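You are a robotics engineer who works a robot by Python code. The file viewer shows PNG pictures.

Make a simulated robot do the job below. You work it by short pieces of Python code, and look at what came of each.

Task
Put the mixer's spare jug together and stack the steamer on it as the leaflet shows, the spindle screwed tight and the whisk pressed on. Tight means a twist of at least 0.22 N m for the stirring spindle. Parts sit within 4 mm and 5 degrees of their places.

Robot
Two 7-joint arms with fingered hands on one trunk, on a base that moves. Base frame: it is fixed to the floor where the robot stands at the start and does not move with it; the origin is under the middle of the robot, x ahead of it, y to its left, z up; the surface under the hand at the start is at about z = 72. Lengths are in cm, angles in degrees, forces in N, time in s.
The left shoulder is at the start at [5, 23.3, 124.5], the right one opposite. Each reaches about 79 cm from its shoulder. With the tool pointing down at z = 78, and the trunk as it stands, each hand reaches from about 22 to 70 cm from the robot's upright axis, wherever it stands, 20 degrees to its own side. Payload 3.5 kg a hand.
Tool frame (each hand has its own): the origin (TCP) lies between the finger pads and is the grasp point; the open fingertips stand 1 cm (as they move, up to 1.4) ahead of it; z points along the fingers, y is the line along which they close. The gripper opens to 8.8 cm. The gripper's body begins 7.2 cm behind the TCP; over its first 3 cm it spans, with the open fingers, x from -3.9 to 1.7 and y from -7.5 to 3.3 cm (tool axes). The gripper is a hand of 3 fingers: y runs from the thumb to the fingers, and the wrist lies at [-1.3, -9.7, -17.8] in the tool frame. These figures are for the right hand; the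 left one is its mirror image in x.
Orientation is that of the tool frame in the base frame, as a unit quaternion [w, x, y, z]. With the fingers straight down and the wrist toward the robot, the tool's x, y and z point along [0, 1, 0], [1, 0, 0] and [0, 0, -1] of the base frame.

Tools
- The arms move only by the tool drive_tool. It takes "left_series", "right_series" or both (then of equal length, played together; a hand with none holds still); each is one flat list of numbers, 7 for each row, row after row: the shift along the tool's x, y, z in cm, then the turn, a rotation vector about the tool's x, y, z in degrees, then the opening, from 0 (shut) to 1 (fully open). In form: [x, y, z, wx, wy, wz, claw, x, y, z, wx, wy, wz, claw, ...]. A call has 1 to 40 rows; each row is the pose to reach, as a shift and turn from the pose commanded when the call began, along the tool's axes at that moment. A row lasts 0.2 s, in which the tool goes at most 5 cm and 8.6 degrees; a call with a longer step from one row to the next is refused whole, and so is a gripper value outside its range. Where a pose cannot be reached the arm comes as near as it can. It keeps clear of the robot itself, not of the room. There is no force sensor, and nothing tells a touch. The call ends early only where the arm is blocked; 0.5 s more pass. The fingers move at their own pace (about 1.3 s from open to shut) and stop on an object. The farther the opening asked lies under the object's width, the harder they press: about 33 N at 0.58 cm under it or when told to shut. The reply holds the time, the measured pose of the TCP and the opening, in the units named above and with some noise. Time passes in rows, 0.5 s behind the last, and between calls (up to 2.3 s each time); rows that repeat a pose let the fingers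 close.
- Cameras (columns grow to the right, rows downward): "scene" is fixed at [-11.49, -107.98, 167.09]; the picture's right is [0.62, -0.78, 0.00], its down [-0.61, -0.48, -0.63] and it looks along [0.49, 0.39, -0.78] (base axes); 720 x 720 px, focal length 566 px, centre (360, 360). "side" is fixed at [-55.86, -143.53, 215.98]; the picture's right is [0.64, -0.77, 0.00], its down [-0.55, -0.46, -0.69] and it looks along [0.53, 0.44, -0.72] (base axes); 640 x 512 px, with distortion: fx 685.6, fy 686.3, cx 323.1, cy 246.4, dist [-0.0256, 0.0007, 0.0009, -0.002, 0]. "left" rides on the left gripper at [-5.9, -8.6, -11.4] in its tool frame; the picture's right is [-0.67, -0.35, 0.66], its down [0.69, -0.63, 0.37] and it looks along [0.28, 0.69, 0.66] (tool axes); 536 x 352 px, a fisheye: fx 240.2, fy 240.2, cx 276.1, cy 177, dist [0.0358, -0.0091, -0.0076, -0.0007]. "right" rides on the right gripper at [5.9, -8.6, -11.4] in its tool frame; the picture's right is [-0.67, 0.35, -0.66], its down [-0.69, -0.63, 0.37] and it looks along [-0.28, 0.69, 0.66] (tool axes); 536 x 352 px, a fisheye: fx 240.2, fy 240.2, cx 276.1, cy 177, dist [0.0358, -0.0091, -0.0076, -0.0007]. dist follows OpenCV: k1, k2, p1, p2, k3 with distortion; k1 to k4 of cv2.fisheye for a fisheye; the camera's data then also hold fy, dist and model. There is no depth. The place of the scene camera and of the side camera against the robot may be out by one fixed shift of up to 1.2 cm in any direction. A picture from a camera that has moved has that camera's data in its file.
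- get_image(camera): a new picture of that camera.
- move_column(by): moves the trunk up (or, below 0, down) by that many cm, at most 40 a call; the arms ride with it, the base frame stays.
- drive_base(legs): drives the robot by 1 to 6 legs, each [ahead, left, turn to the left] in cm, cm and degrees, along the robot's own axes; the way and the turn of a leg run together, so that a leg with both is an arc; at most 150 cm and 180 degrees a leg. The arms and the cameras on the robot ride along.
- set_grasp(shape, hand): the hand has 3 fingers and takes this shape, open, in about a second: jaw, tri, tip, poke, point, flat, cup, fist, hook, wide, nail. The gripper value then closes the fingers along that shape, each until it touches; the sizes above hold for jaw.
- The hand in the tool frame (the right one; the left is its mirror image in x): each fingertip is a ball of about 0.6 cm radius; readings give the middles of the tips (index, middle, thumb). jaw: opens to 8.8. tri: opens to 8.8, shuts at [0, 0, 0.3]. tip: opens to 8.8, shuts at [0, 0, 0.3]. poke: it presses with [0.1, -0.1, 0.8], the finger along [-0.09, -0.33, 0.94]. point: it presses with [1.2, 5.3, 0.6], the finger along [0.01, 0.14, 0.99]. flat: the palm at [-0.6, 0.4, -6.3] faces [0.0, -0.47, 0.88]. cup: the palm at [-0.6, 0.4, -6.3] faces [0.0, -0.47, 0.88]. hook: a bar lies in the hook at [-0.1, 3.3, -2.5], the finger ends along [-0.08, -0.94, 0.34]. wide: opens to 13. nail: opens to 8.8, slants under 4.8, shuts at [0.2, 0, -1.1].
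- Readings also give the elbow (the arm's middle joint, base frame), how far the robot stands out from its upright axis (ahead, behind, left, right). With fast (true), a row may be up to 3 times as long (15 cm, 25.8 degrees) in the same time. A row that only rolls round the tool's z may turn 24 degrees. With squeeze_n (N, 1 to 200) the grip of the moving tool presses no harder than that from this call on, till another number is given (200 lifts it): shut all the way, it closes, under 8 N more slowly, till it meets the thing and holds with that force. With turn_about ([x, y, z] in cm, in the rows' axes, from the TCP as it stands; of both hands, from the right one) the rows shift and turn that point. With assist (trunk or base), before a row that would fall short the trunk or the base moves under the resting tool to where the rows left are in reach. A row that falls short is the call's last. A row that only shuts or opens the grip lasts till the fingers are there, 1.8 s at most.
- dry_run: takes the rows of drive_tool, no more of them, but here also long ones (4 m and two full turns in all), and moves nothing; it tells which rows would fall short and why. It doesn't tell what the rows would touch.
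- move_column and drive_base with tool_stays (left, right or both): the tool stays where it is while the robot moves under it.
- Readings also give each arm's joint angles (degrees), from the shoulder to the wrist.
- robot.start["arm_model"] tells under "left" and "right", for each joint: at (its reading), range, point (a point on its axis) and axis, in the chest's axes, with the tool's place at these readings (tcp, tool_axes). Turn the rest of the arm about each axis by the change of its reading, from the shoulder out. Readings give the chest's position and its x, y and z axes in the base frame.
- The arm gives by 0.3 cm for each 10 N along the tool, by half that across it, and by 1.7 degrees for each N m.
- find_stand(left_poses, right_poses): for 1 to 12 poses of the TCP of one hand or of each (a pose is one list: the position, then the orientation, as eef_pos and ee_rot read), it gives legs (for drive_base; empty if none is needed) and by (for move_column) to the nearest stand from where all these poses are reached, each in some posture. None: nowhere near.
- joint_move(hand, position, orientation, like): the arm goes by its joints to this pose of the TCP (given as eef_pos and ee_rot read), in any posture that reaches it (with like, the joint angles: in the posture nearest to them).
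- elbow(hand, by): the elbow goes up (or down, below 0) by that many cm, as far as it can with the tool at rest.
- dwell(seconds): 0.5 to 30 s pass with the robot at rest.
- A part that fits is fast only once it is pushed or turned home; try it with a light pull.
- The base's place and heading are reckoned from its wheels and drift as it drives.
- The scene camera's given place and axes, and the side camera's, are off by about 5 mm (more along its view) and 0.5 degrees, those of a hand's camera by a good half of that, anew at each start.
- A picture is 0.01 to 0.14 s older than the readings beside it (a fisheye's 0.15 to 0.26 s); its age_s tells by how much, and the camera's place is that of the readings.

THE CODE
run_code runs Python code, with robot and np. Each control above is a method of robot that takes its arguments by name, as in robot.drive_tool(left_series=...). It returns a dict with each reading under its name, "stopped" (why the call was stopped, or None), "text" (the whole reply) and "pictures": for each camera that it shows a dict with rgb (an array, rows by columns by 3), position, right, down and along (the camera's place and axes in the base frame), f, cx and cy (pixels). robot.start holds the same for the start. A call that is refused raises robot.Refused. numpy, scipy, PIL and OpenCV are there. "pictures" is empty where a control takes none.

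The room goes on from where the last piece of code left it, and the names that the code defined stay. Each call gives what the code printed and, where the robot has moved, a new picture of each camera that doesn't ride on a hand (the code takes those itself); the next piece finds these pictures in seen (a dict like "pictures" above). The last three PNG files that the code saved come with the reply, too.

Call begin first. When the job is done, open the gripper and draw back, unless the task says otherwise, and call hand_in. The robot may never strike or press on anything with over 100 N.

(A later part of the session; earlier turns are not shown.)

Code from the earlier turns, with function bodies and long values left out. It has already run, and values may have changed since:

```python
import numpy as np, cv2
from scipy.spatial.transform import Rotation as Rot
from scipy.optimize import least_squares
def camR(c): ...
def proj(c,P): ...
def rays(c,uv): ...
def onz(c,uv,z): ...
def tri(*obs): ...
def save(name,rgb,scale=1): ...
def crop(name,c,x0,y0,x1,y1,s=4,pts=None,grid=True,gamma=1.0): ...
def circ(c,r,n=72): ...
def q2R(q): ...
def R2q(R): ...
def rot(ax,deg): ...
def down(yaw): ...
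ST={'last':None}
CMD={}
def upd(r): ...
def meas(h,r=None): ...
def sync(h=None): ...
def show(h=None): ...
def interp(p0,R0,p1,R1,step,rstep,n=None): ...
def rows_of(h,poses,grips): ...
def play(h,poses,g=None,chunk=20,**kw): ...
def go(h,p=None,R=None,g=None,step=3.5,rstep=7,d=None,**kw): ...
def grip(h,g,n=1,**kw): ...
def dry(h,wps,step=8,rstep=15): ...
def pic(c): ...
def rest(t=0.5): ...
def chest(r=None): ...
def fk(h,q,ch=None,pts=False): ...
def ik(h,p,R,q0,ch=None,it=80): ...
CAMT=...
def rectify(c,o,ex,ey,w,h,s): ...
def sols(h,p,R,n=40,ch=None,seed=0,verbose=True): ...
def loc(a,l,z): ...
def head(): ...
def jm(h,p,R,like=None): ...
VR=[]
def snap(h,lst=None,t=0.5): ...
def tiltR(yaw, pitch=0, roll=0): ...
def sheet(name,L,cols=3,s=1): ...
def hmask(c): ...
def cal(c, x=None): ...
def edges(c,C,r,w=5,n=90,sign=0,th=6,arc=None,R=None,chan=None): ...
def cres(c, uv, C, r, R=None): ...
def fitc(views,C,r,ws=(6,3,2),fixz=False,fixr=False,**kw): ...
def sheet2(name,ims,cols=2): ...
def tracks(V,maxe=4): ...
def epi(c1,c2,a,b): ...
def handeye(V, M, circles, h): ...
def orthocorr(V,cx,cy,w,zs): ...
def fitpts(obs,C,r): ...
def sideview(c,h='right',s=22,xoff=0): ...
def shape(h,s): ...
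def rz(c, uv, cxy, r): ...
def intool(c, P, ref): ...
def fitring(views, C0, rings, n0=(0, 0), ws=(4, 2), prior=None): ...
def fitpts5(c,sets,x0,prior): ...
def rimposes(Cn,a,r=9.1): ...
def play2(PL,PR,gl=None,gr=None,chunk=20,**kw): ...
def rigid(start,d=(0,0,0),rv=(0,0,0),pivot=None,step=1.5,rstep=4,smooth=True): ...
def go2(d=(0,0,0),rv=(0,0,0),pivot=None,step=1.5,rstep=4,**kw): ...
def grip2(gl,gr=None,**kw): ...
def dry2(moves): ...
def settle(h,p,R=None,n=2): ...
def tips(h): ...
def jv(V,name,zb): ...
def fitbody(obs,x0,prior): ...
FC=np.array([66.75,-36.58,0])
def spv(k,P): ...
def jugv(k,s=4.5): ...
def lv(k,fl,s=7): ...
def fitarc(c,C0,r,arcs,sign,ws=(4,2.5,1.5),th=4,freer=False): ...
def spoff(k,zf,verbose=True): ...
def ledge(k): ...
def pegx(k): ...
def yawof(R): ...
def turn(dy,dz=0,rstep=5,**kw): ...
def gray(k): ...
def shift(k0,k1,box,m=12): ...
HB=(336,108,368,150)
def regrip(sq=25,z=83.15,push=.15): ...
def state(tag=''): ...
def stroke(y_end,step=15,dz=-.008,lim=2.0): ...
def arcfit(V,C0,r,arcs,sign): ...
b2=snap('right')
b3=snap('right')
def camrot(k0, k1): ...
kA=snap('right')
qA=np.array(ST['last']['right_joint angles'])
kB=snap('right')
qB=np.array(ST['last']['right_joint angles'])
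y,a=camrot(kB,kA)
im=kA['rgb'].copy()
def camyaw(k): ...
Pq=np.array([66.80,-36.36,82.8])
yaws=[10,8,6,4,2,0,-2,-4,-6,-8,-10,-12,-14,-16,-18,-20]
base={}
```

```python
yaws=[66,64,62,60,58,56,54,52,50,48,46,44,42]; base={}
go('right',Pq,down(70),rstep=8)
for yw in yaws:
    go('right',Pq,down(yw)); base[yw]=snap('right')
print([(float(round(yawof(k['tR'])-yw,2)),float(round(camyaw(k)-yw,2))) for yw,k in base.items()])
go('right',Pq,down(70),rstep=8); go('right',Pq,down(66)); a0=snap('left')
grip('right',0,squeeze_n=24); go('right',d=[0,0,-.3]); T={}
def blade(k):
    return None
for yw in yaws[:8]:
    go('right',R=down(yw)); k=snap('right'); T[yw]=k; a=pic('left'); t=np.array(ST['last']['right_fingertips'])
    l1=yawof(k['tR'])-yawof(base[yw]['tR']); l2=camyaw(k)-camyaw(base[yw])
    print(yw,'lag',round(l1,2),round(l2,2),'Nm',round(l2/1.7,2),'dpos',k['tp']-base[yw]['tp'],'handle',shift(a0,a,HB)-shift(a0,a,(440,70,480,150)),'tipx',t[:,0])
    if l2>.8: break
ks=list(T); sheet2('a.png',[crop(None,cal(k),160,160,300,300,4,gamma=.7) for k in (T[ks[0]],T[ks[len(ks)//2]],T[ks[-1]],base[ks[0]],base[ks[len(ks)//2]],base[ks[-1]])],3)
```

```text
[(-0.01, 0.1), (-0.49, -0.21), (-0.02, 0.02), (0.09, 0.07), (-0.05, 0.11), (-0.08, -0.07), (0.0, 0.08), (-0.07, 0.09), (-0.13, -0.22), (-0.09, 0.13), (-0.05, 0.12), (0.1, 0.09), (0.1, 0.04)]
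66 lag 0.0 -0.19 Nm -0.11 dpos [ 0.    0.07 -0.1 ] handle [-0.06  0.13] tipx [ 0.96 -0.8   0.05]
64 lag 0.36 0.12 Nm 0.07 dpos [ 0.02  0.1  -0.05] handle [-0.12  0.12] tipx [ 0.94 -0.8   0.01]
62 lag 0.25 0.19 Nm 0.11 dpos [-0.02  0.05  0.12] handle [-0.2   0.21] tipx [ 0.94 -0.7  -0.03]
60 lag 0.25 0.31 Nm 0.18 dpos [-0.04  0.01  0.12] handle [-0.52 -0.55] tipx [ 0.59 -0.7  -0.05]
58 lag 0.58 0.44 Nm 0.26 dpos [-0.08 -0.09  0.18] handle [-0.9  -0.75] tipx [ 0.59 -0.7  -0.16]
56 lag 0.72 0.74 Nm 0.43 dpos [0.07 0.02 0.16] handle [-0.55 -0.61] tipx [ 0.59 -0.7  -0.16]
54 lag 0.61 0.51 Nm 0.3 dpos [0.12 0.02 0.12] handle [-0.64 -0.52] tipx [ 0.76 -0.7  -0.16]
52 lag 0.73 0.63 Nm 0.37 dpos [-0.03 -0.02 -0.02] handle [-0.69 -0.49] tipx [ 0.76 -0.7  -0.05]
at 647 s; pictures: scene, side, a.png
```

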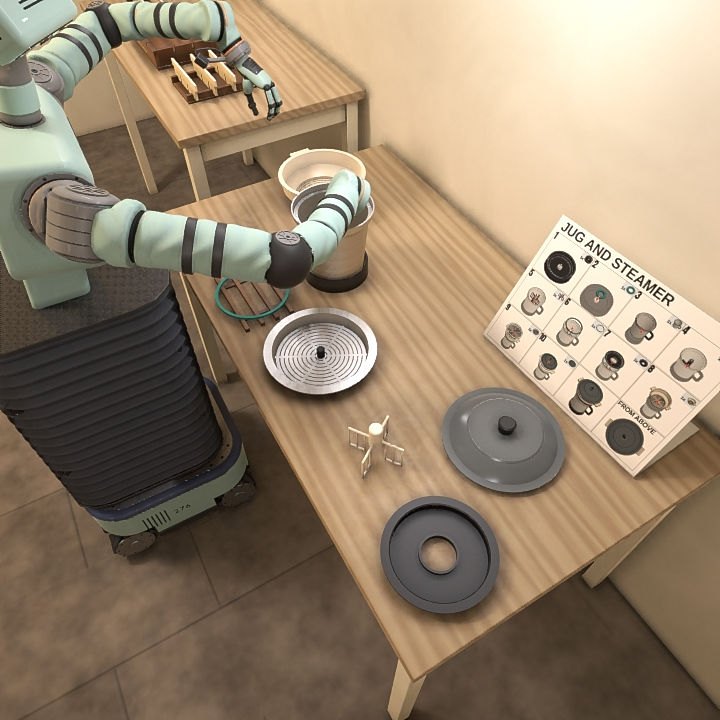

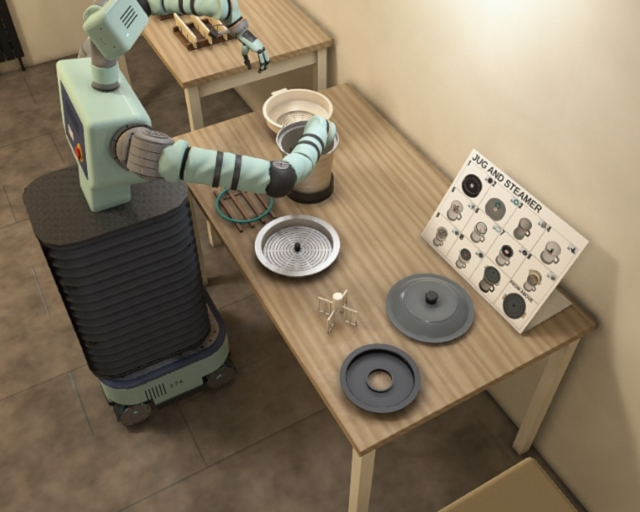

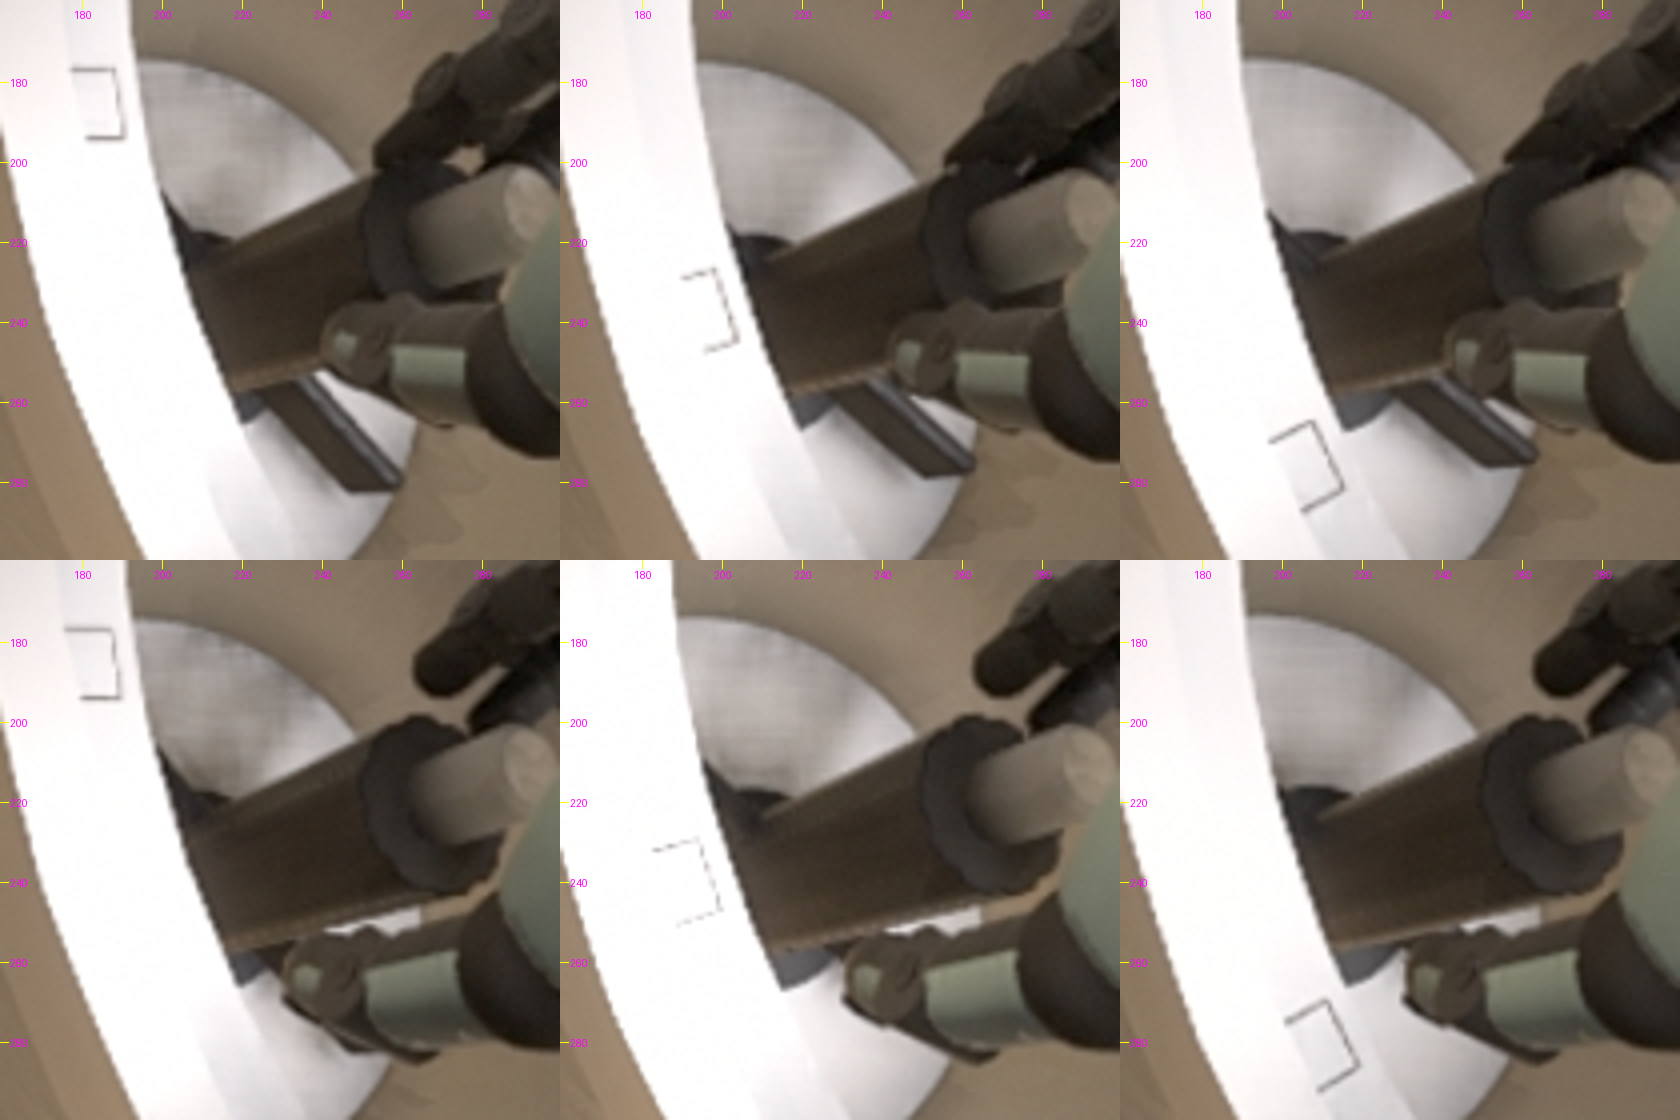

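```python
for yw in (50,48):
    go('right',R=down(yw)); k=snap('right'); T[yw]=k; a=pic('left'); t=np.array(ST['last']['right_fingertips'])
    l1=yawof(k['tR'])-yw; l2=camyaw(k)-yw
    print(yw,'lag',round(l1,2),round(l2,2),'Nm',round(l2/1.7,2),'dpos',k['tp']-base[yw]['tp'],'handle',shift(a0,a,HB)-shift(a0,a,(440,70,480,150)),'tipx',t[:,0])
kA=snap('right',t=1.0); print('held',round(camyaw(kA)-48,2),round(yawof(kA['tR'])-48,2))
grip('right',.55); kB=snap('right'); print('open',round(camyaw(kB)-48,2),round(yawof(kB['tR'])-48,2))
go('right',d=[0,0,14],step=2.5)
VM2=[]
for p,R in [([66,-38,96],tiltR(25,-5)),([69,-44,97],tiltR(-23,-8)),([66.7,-36.6,93],tiltR(-50,0))]:
    go('right',p,R); snap('right',VM2)
C=[cal(c) for c in VM2]
sheet2('a.png',[crop(None,C[i],int(u)-60,int(v)-55,int(u)+60,int(v)+55,5,pts=[[66.7,-36.4,85.25]],gamma=.7) for i in range(3) for u,v in proj(C[i],[FC[0],FC[1],79])],3)
peg=fitc(VM2,[66.7,-36.4,85.3],.6,ws=(2.5,2),sign=-1); rim=fitc(VM2,[66.7,-36.4,91.4],9.2,ws=(4,3,2),sign=-1)
```

```text
50 lag 0.48 0.53 Nm 0.31 dpos [-0.16  0.1   0.09] handle [-0.9  -0.46] tipx [ 0.76 -0.7  -0.05]
48 lag 0.53 0.61 Nm 0.36 dpos [ 0.01 -0.01  0.08] handle [-1.53 -1.7 ] tipx [ 0.78 -0.89  0.16]
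held 0.59 0.53
open -0.05 -0.2
circle [ 66.47 -36.35  85.23   0.56] n [90, 90, 90] med 0.37
circle [ 66.36 -36.34  91.32   9.27] n [60, 49, 54] med 0.22
at 660 s; pictures: scene, side, a.png
```

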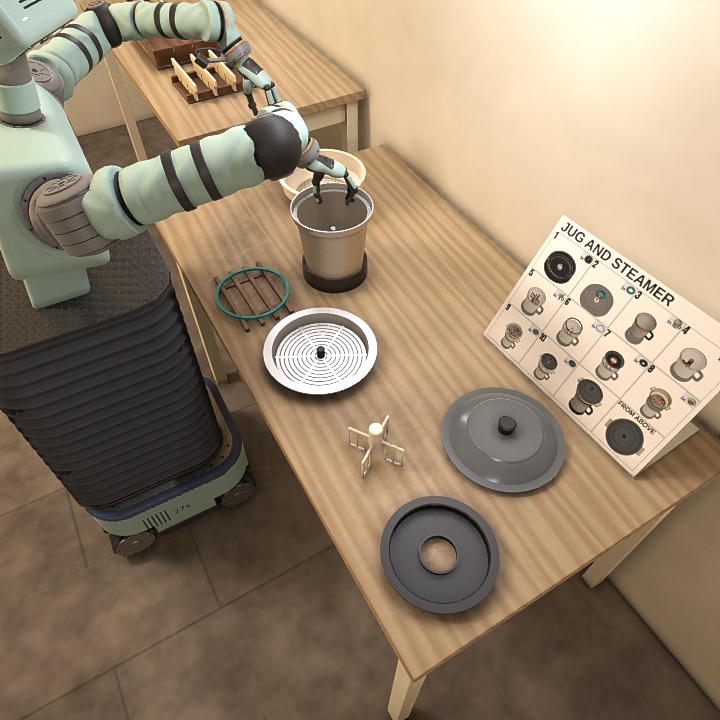

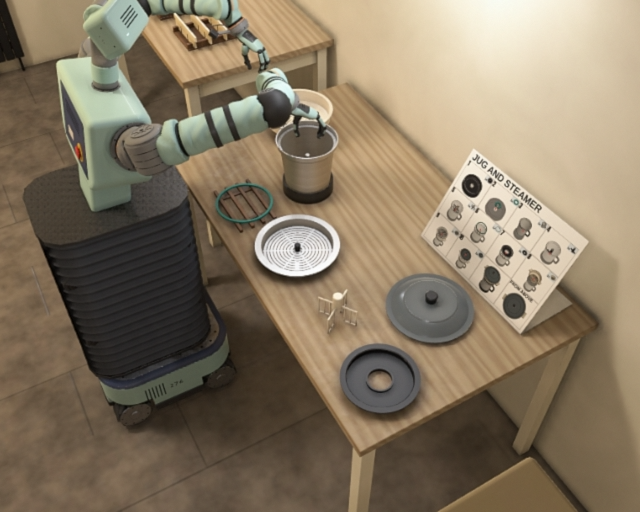

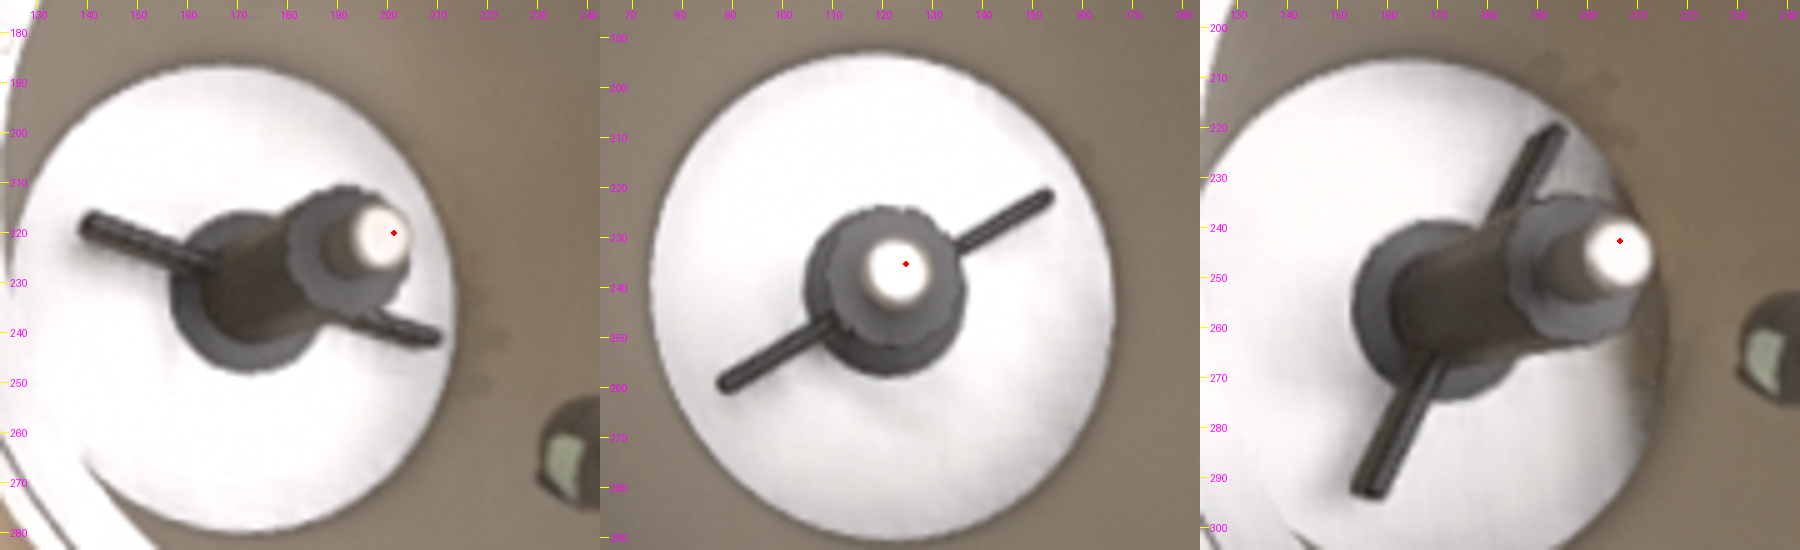

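```python
FC=np.array([66.43,-36.35,0])
bt=tri((C[0],(141,218)),(C[1],(88.7,259.3)),(C[2],(157,291)))[0]; BA=np.degrees(np.arctan2(bt[1]-FC[1],bt[0]-FC[0])); print('blade',bt,BA)
go('right',[64,-42,101],down(-30)); upd(robot.elbow(hand='right',by=-6)); show('right')
WH=np.array([31.5,-75.6,81.5]); VW=[]
planW=[([45,-60,98],tiltR(-45,0)),([36,-78,92],tiltR(-60,0)),([36,-66,84],tiltR(-95,28)),([31.5,-75.6,87],tiltR(-45,0))]
dry('right',planW)
```

```text
blade [ 62.9  -32.97  76.65] 136.2435625693534
right p [ 63.88 -41.99 100.79] err [-0.12  0.01 -0.21] rerr [ 0.    0.   -0.41] gap 4.83 q [95.8, 62.7, -72.8, 108.4, 92.4, -96.0, 106.8] elb [31.92, -55.92, 118.83]
14 rows: every row is in reach
right fingertips at the last pose, as now bent (base frame): [[33.9, -77.2, 86.7], [32.8, -78.3, 86.6], [29.0, -73.4, 86.7]]
at 662 s; pictures: scene, side
```

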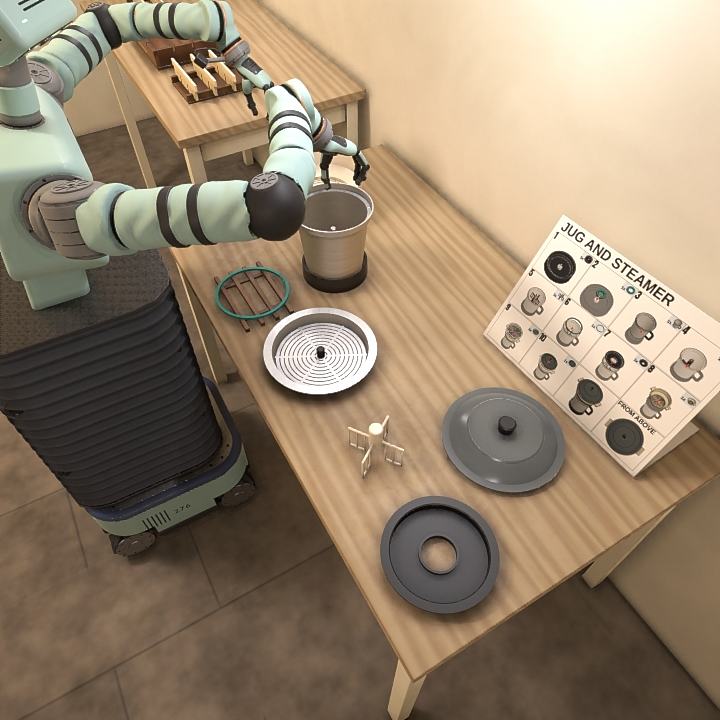

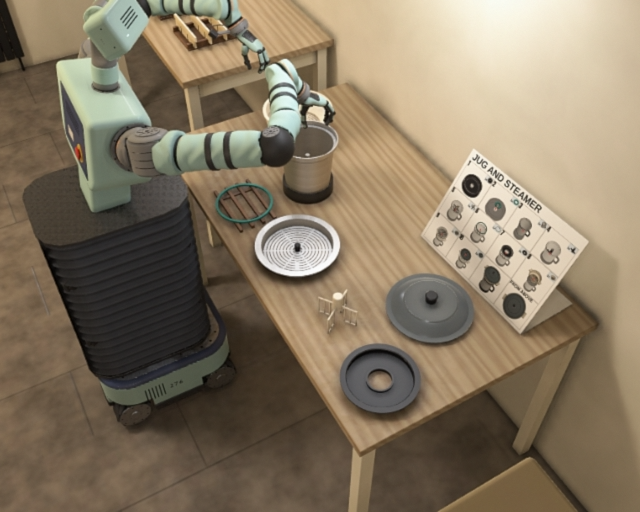

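```python
for p,R in [([46,-62,96],tiltR(-65,0)),([37,-80,91],tiltR(-55,0)),([31.5,-75.6,87],tiltR(-33,0))]:
    go('right',p,R); snap('right',VW)
show('right')
wt=fitc(VW,[31.5,-75.6,81.5],1.18,ws=(6,4,2),sign=-1,th=3)
C=[cal(c) for c in VW]
ims=[crop(None,k,int(u)-65,int(v)-65,int(u)+65,int(v)+65,5,pts=[circ(wt[:3],wt[3],24),circ([wt[0],wt[1],77.5],1.35,24)]) for k in C for u,v in proj(k,[wt[0],wt[1],77])]
k=cal(VR[9]); u,v=proj(k,[31.5,-75.6,77])[0]; ims.append(crop(None,k,int(u)-65,int(v)-65,int(u)+65,int(v)+65,5,pts=[circ([31.52,-75.61,77.5],1.35,24)]))
k=cal(VR[5]); u,v=proj(k,[31.5,-75.6,77])[0]; ims.append(crop(None,k,int(u)-65,int(v)-65,int(u)+65,int(v)+65,5,pts=[circ([31.52,-75.61,77.5],1.35,24)]))
sheet2('a.png',ims,3)
```

```text
right p [ 31.15 -75.5   86.94] err [-0.35  0.1  -0.06] rerr [-0.16  0.05 -0.13] gap 4.83 q [59.3, 116.7, -91.6, 100.9, 113.2, -14.2, 5.1] elb [4.82, -56.6, 122.68]
circle [ 31.47 -75.46  81.13   1.29] n [48, 90, 90] med 0.42
at 669 s; pictures: scene, side, a.png
```

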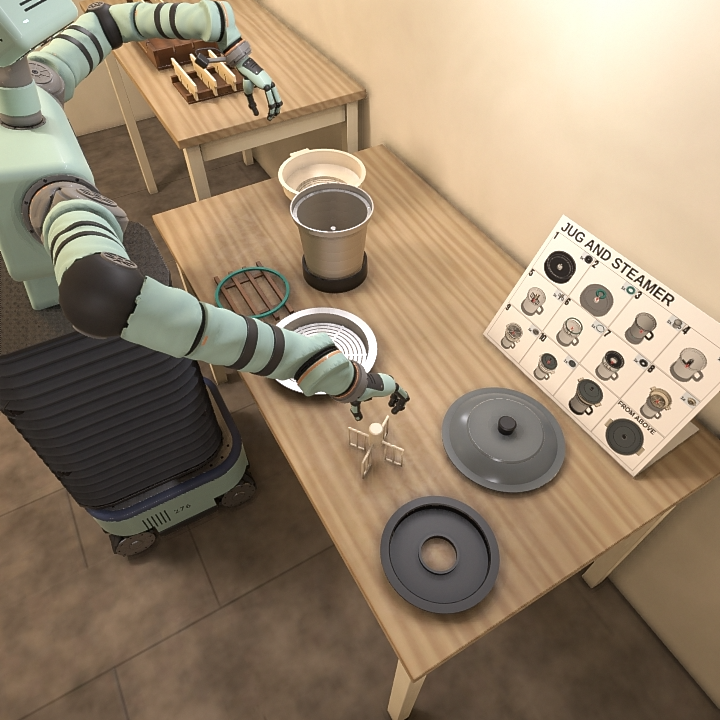

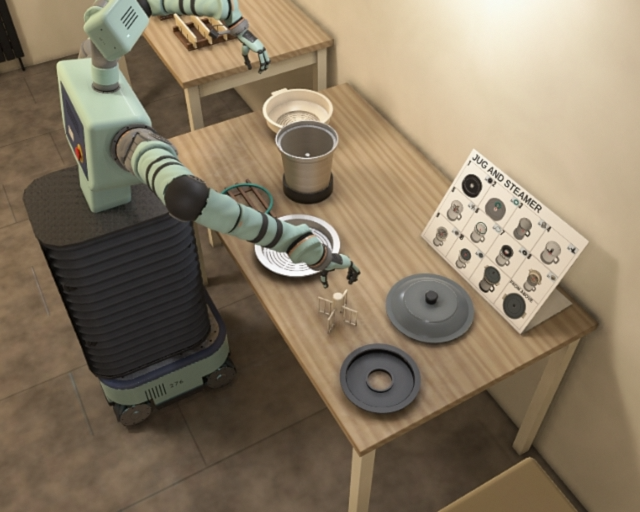

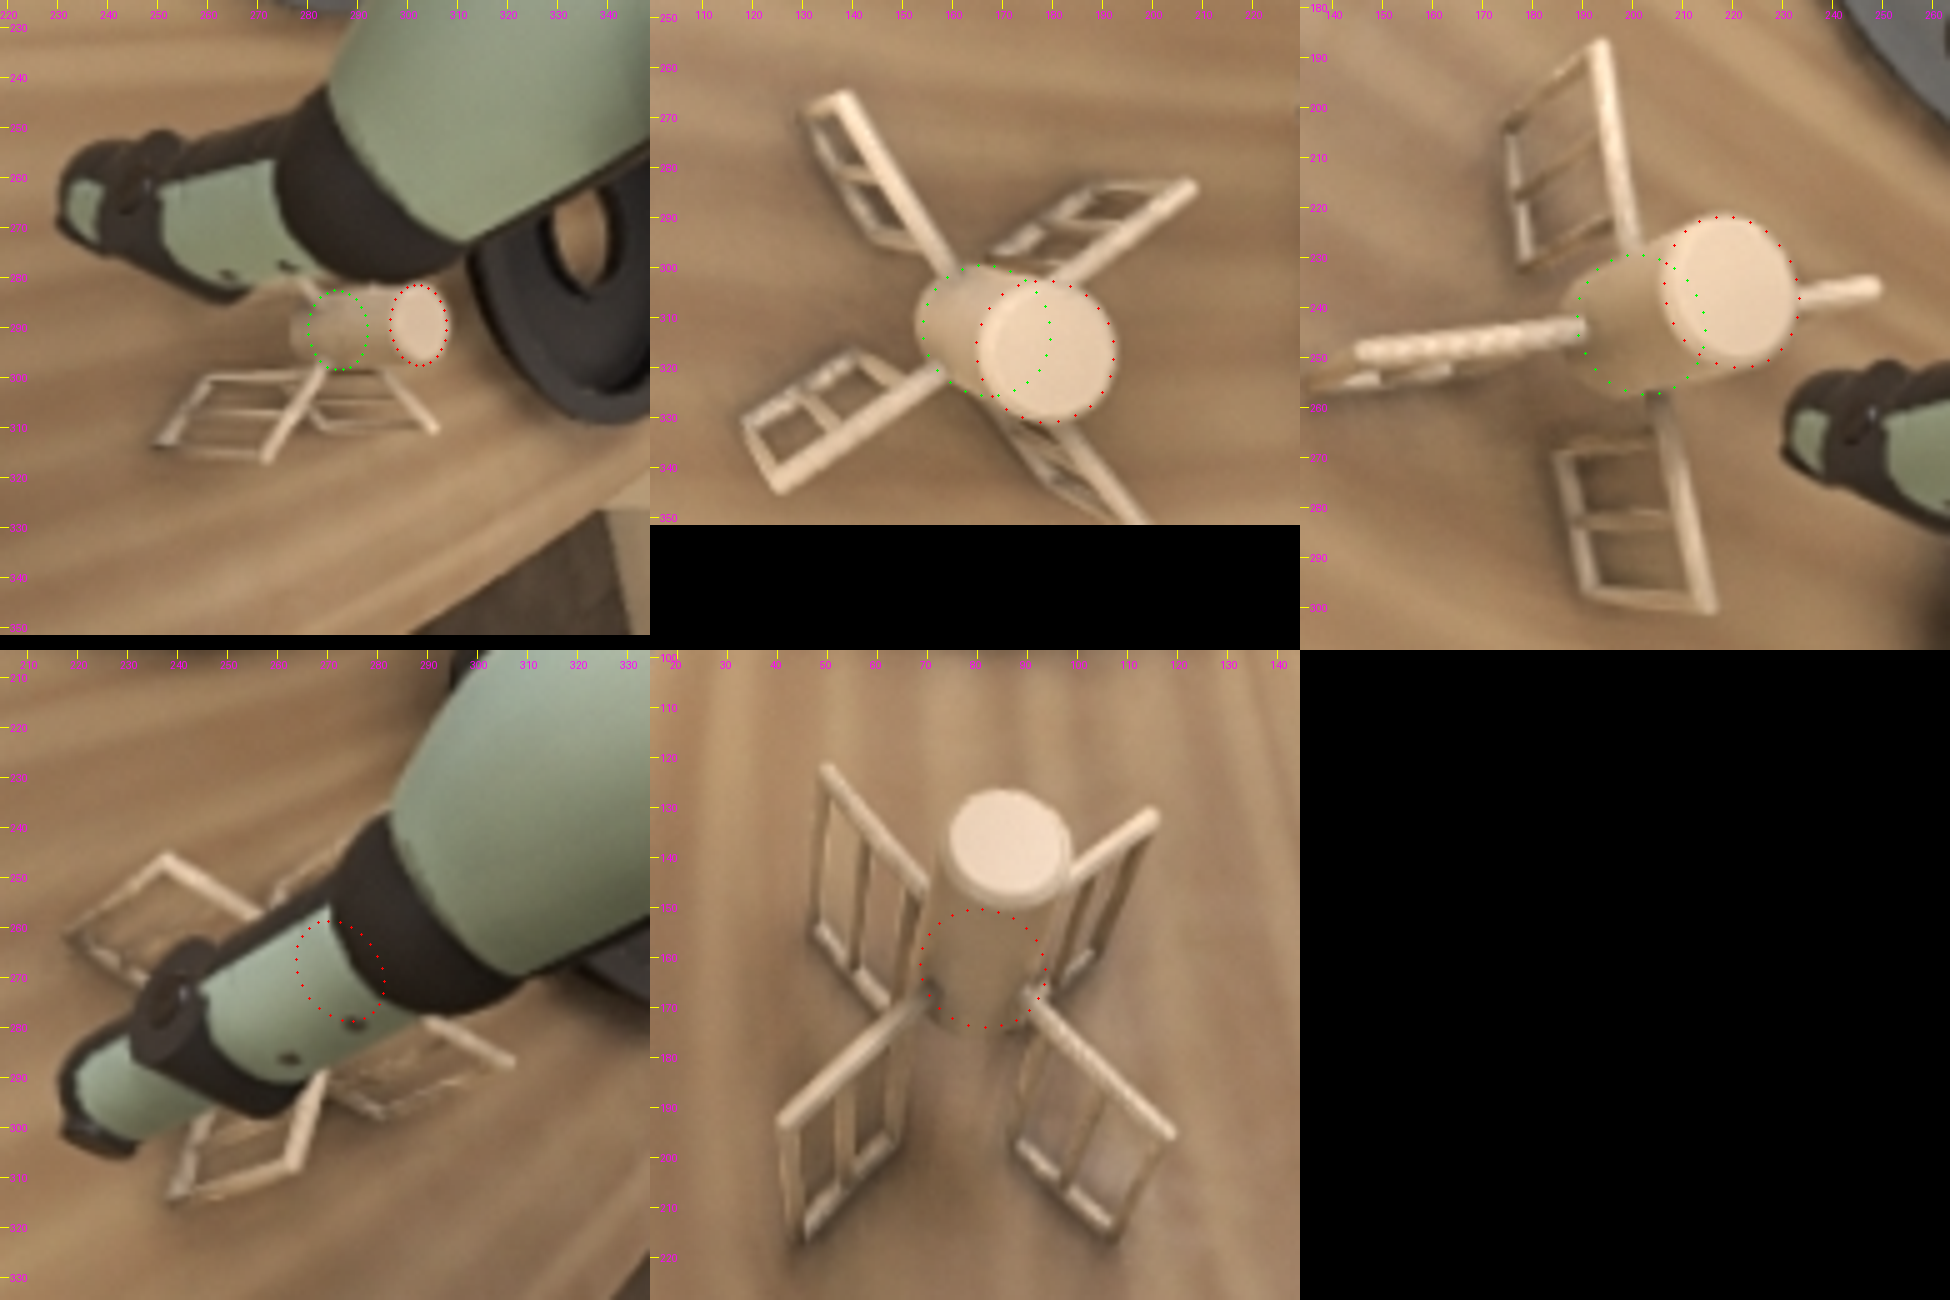

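```python
Rw=down(-55); pg=np.array([31.5,-75.47,80.5])
go('right',pg+[0.3,0,5],Rw); show('right'); settle('right',pg+[0,0,3],Rw); c=snap('right')
x=fitc([c],[31.47,-75.46,81.35],1.29,ws=(4,2),sign=-1,th=3,fixz=True)
go('right',d=[0,0,-3],step=1); settle('right',pg,Rw,n=1); w0=snap('right'); show('right')
grip('right',0,squeeze_n=15); w1=snap('right'); print(ST['last']['right_finger_gap'],ST['last']['right_fingertips'])
go('right',d=[0,0,2.5],step=.8); w2=snap('right'); print(ST['last']['right_finger_gap'],ST['last']['right_fingertips']); show('right')
sheet2('a.png',[crop(None,cal(k),150,150,330,320,3.5,pts=[intool(k,circ([31.48,-75.46,81.35],1.25,24),kk),intool(k,circ([31.48,-75.46,77.2],1.35,24),kk)]) for k,kk in ((w0,w0),(w1,w1),(w2,w1))],3)
```

```text
right p [ 31.46 -75.61  85.45] err [-0.34 -0.14 -0.05] rerr [ 0.03 -0.11 -0.2 ] gap 4.83 q [55.0, 114.3, -86.4, 106.4, 59.1, -27.9, 84.5] elb [5.56, -57.42, 122.1]
circle [ 31.42 -75.57  81.35   1.29] n [71] med 0.13
right p [ 31.41 -75.33  80.55] err [-0.4   0.01  0.01] rerr [-0.51  0.08 -0.35] gap 4.83 q [50.8, 108.0, -88.2, 103.1, 42.5, -25.7, 99.7] elb [7.45, -58.56, 119.7]
1.86 [[0.69, 1.3, 0.32], [-0.77, 1.44, 0.37], [-0.03, -1.81, 0.25]]
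1.78 [[0.69, 1.3, 0.32], [-0.71, 1.37, 0.44], [-0.03, -1.81, 0.25]]
right p [ 31.48 -75.41  83.  ] err [-0.33 -0.07 -0.04] rerr [-0.18 -0.18 -0.35] gap 1.78 q [52.4, 111.5, -87.2, 105.0, 50.7, -25.9, 92.0] elb [6.84, -58.01, 121.09]
at 679 s; pictures: scene, side, a.png
```

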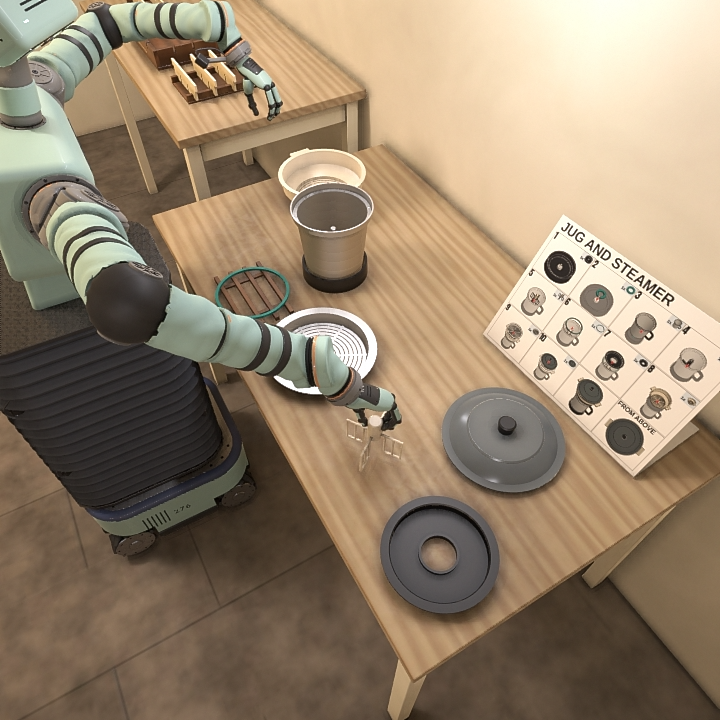

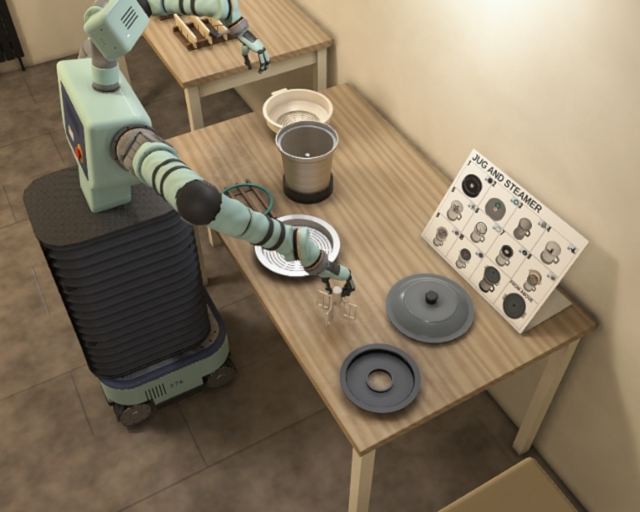

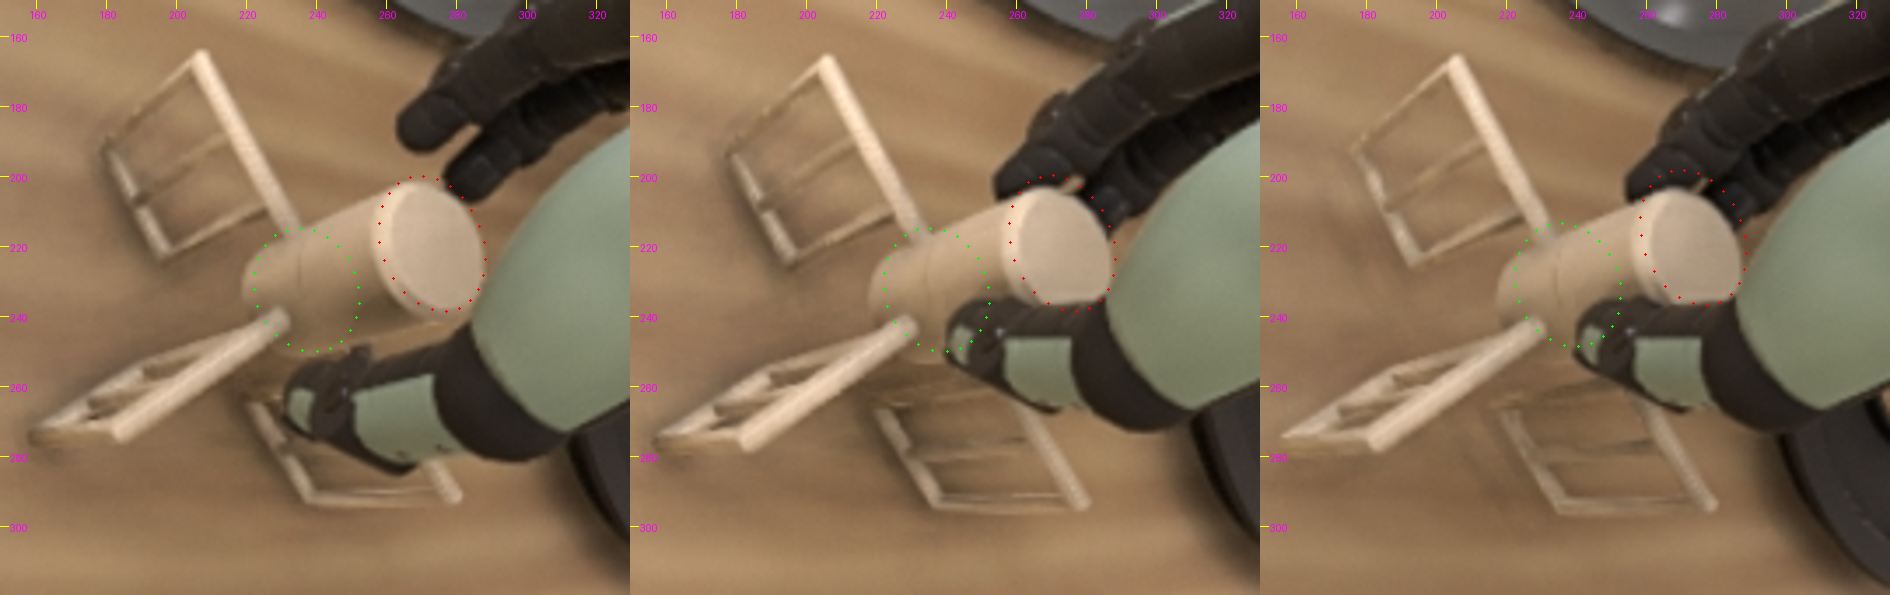

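```python
Rp=down(-20)
wps=[([34,-73,90],Rw),([50,-58,102.5],down(-40)),([FC[0]+.15,FC[1]+.15,102.5],Rp),([FC[0]+.15,FC[1]+.15,96],Rp)]
r=dry('right',wps); assert 'every row' in r['text']
for p,R in wps: go('right',p,R,step=2.5)
k1=snap('right'); show('right')
Rl=tiltR(-70,0); 
def wv(k,s=4.5):
    p,R=k['tp'],k['tR']
    return crop(None,cal(k),130,150,330,320,s,gamma=.8,pts=[circ([FC[0],FC[1],74.8],6.5,72),circ([FC[0],FC[1],85.25],.62,12),circ(p+R@np.array([0,-.2,3.5]),1.35,24)])
go('right',d=[0,0,-4],step=1); k2=snap('right'); show('right')
sheet2('a.png',[wv(k1),wv(k2)])
```

```text
10 rows: every row is in reach
right fingertips at the last pose, as now bent (base frame): [[67.9, -36.1, 95.6], [67.5, -37.4, 95.5], [64.7, -35.7, 95.7]]
right p [ 66.47 -36.32  95.91] err [-0.11 -0.12 -0.09] rerr [-0.13  0.19 -0.27] gap 1.78 q [86.3, 51.2, -67.0, 105.1, 82.7, -94.8, 100.6] elb [35.79, -53.16, 113.2]
right p [ 66.41 -36.34  91.89] err [-0.17 -0.14 -0.11] rerr [-0.13  0.19 -0.27] gap 1.78 q [82.0, 49.7, -68.5, 104.7, 76.3, -91.8, 100.8] elb [35.54, -53.59, 110.64]
at 690 s; pictures: scene, side, a.png
```

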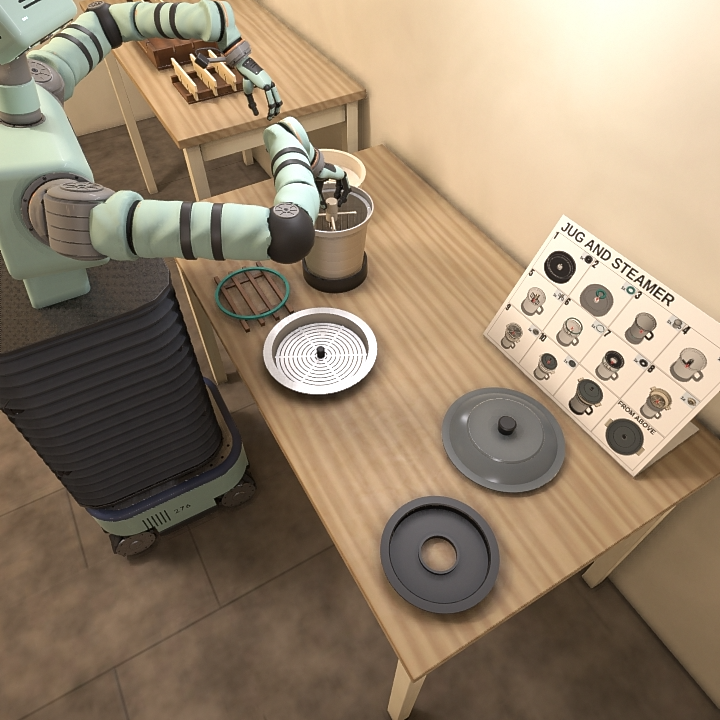

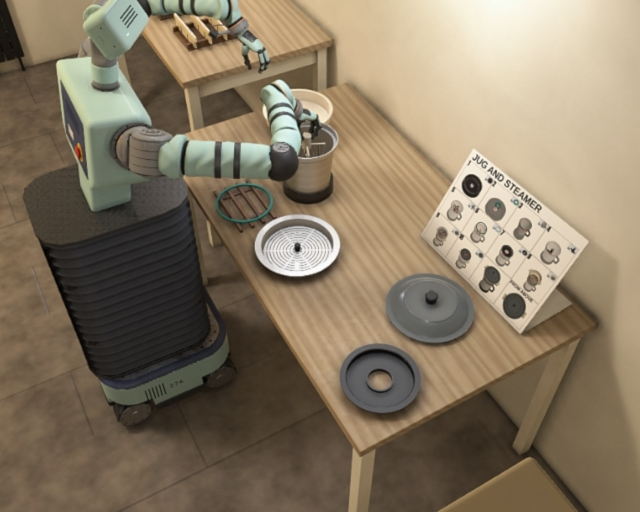

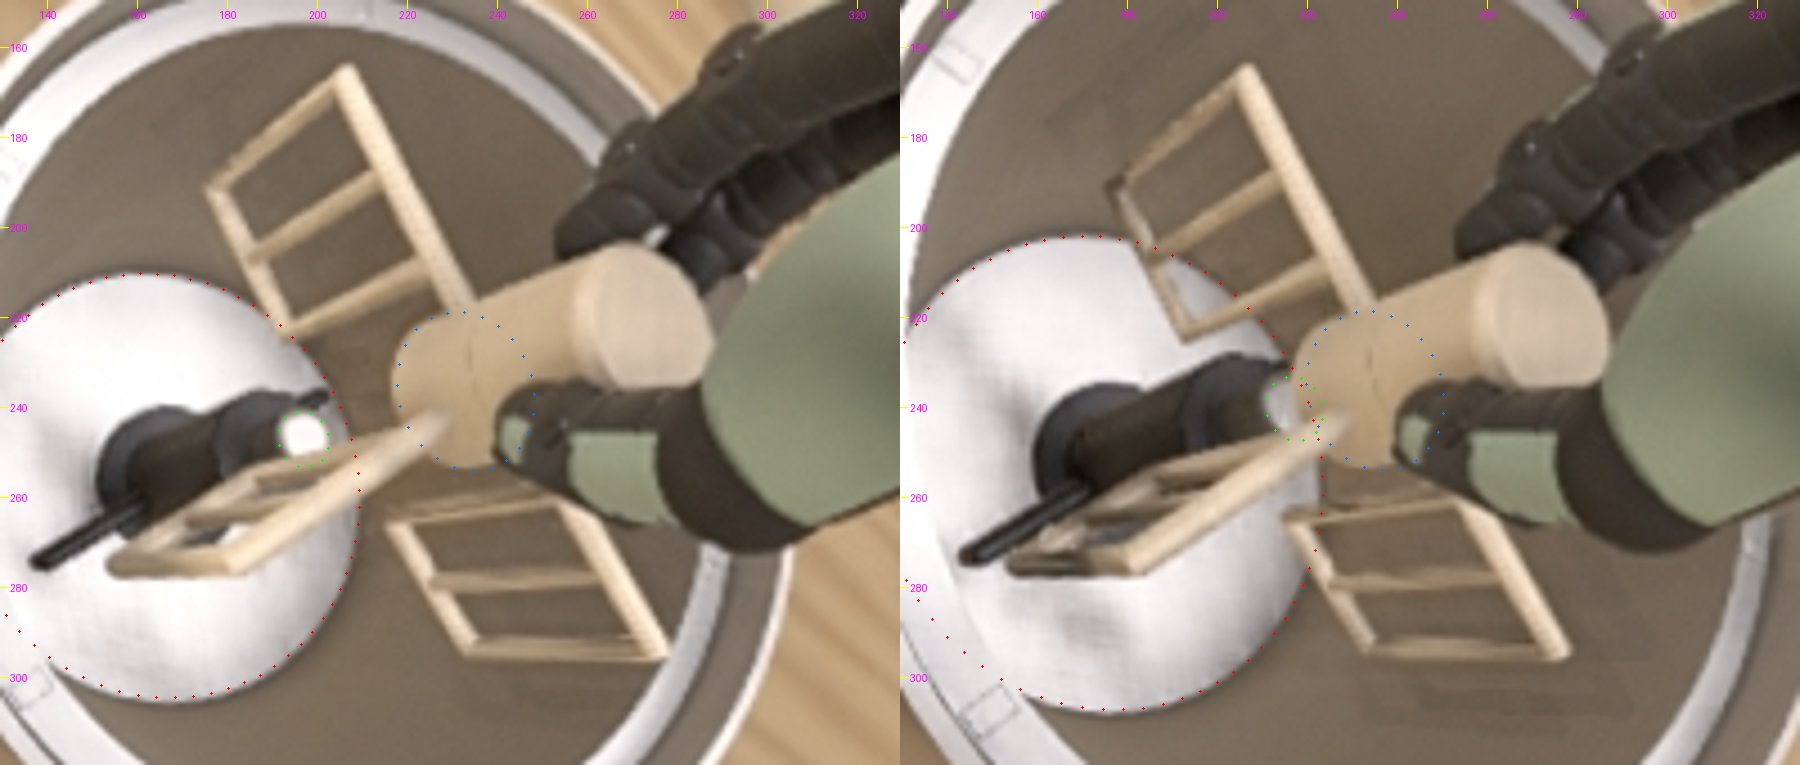

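```python
go('right',d=[.18,-.1,0]); go('right',d=[0,0,-2.5],step=.8); k3=snap('right'); show('right')
Rl=tiltR(-60,0); camp=FC+np.array([4,11,108]); Pl=camp-Rl@CAMT['left'][0]
r=dry('left',[(Pl,Rl)]); assert 'every row' in r['text']
go('left',Pl,Rl); a=snap('left'); show('left')
def wl(a,s=8):
    p,R=meas('right'); u,v=proj(cal(a),[FC[0],FC[1],86])[0]
    return crop(None,cal(a),int(u)-50,int(v)-50,int(u)+50,int(v)+50,s,gamma=.8,pts=[circ([FC[0],FC[1],83.25],1.4,24),circ([FC[0],FC[1],85.25],.62,12),circ(p+R@np.array([0,-.16,3.5]),1.35,24)])
sheet2('a.png',[wv(k3),wl(a)])
```

```text
right p [ 66.59 -36.55  89.32] err [-0.17 -0.25 -0.18] rerr [-0.2   0.28 -0.27] gap 1.7 q [80.7, 49.1, -70.6, 103.7, 72.7, -88.7, 100.7] elb [35.76, -53.48, 109.69]
3 rows: every row is in reach
left fingertips at the last pose, as now bent (base frame): [[80.2, -32.0, 96.2], [81.5, -31.3, 96.2], [78.9, -28.3, 96.2]]
left p [ 79.97 -29.92  96.47] err [ 0.13 -0.07 -0.13] rerr [ 0.11  0.03 -0.09] gap 2.59 q [92.5, 32.3, -65.1, 62.9, 95.3, -68.5, 32.1] elb [63.64, 5.49, 112.75]
at 694 s; pictures: scene, side, a.png
```

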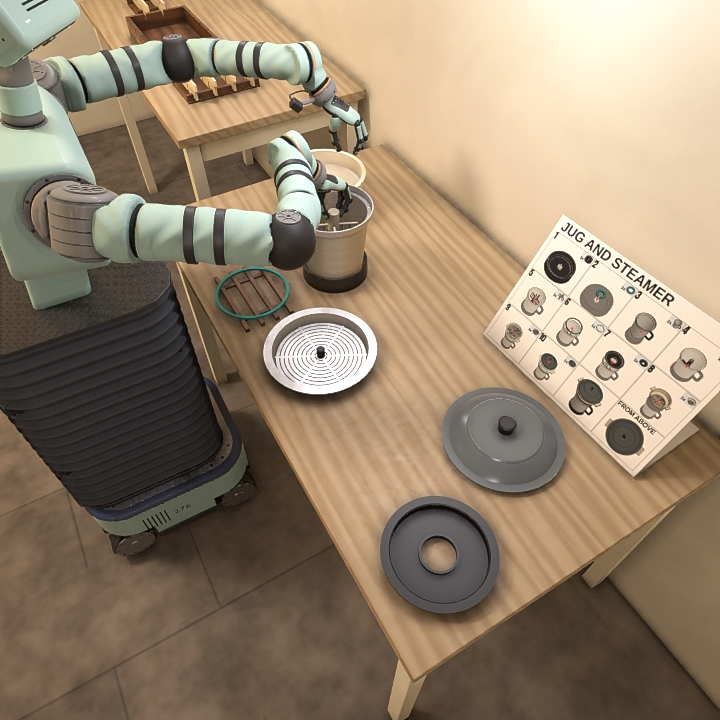

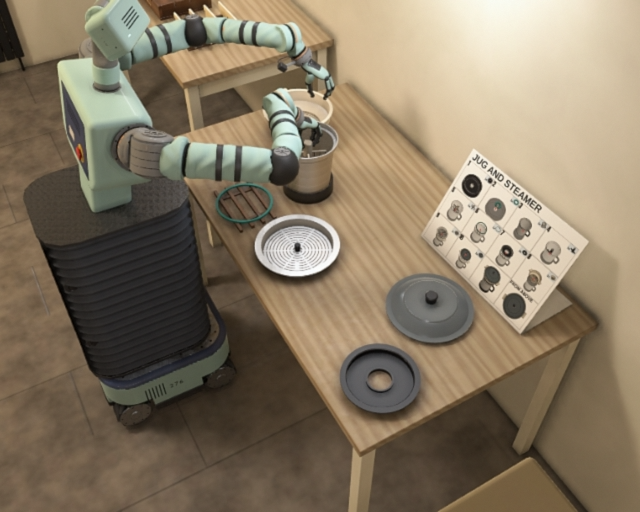

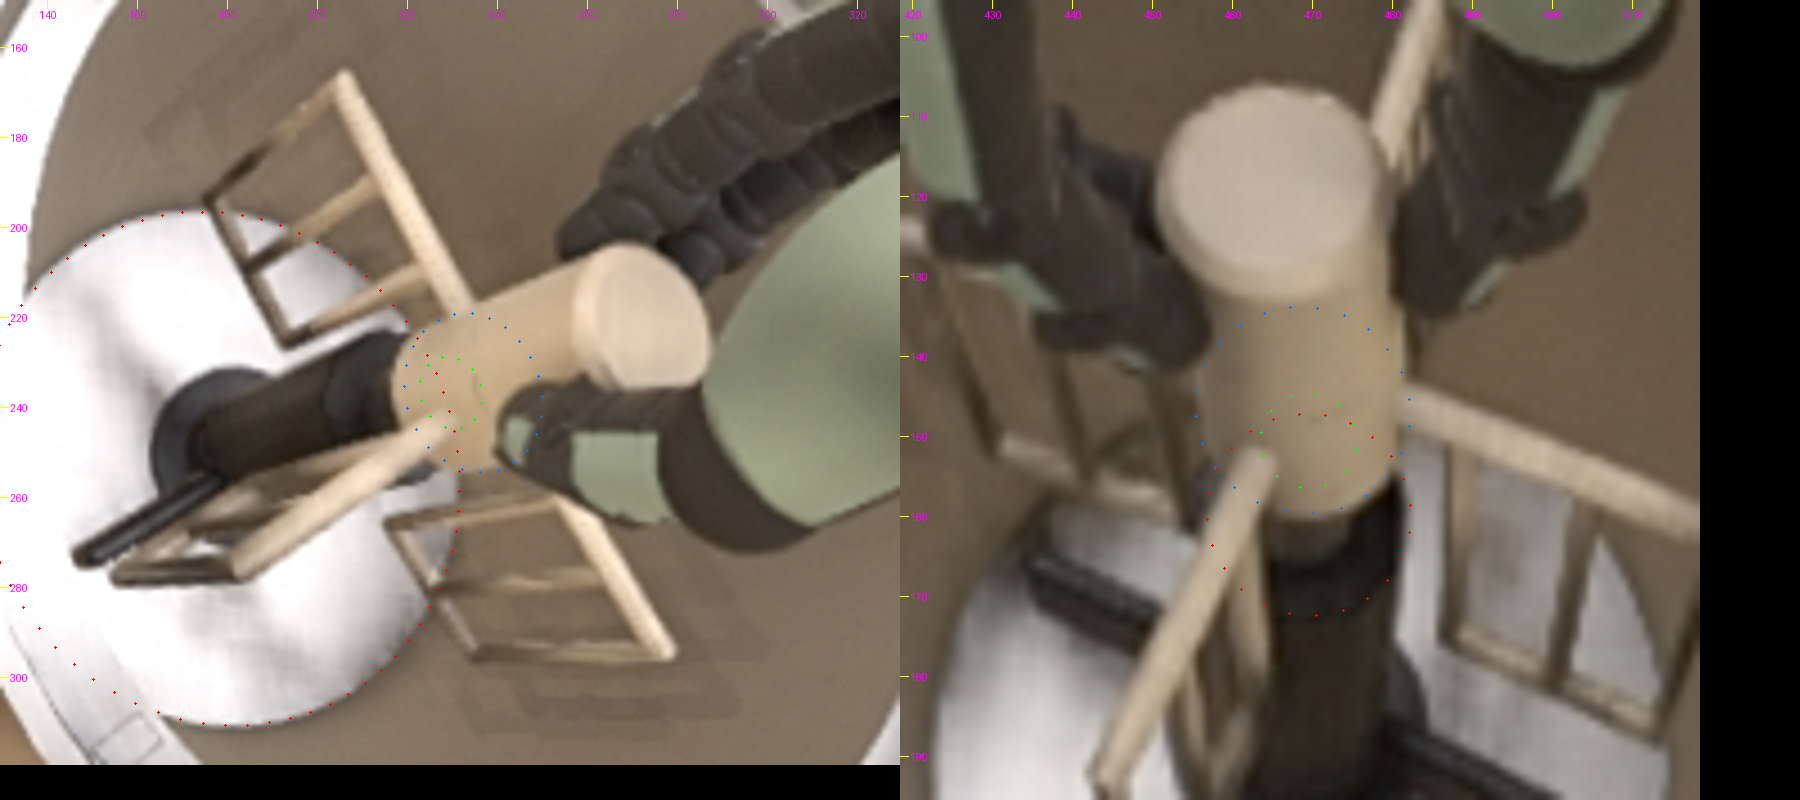

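```python
ims=[]
for i in range(6):
    go('right',d=[0,0,-.4]); k=snap('right'); a=pic('left'); a['h']='left'; p=meas('right')[0]; e=p-CMD['right'][0]; print(p,e,shift(k3,k,(255,200,290,232),8)); ims.append(wl(a,5))
    if e[2]>.35: break
sheet2('a.png',ims,3)
```

```text
[ 66.52 -36.39  89.  ] [-0.24 -0.09 -0.1 ] [0.26 0.08]
[ 66.51 -36.54  88.5 ] [-0.25 -0.24 -0.2 ] [0.49 0.19]
[ 66.66 -36.45  88.28] [-0.1  -0.15 -0.02] [ 1.18 -0.27]
[ 66.65 -36.54  87.95] [-0.11 -0.24  0.05] [ 1.08 -0.27]
[ 66.71 -36.3   87.74] [-0.05  0.    0.24] [ 1.13 -0.59]
[ 66.65 -36.34  87.48] [-0.11 -0.04  0.38] [ 1.55 -0.77]
at 701 s; pictures: scene, side, a.png
```

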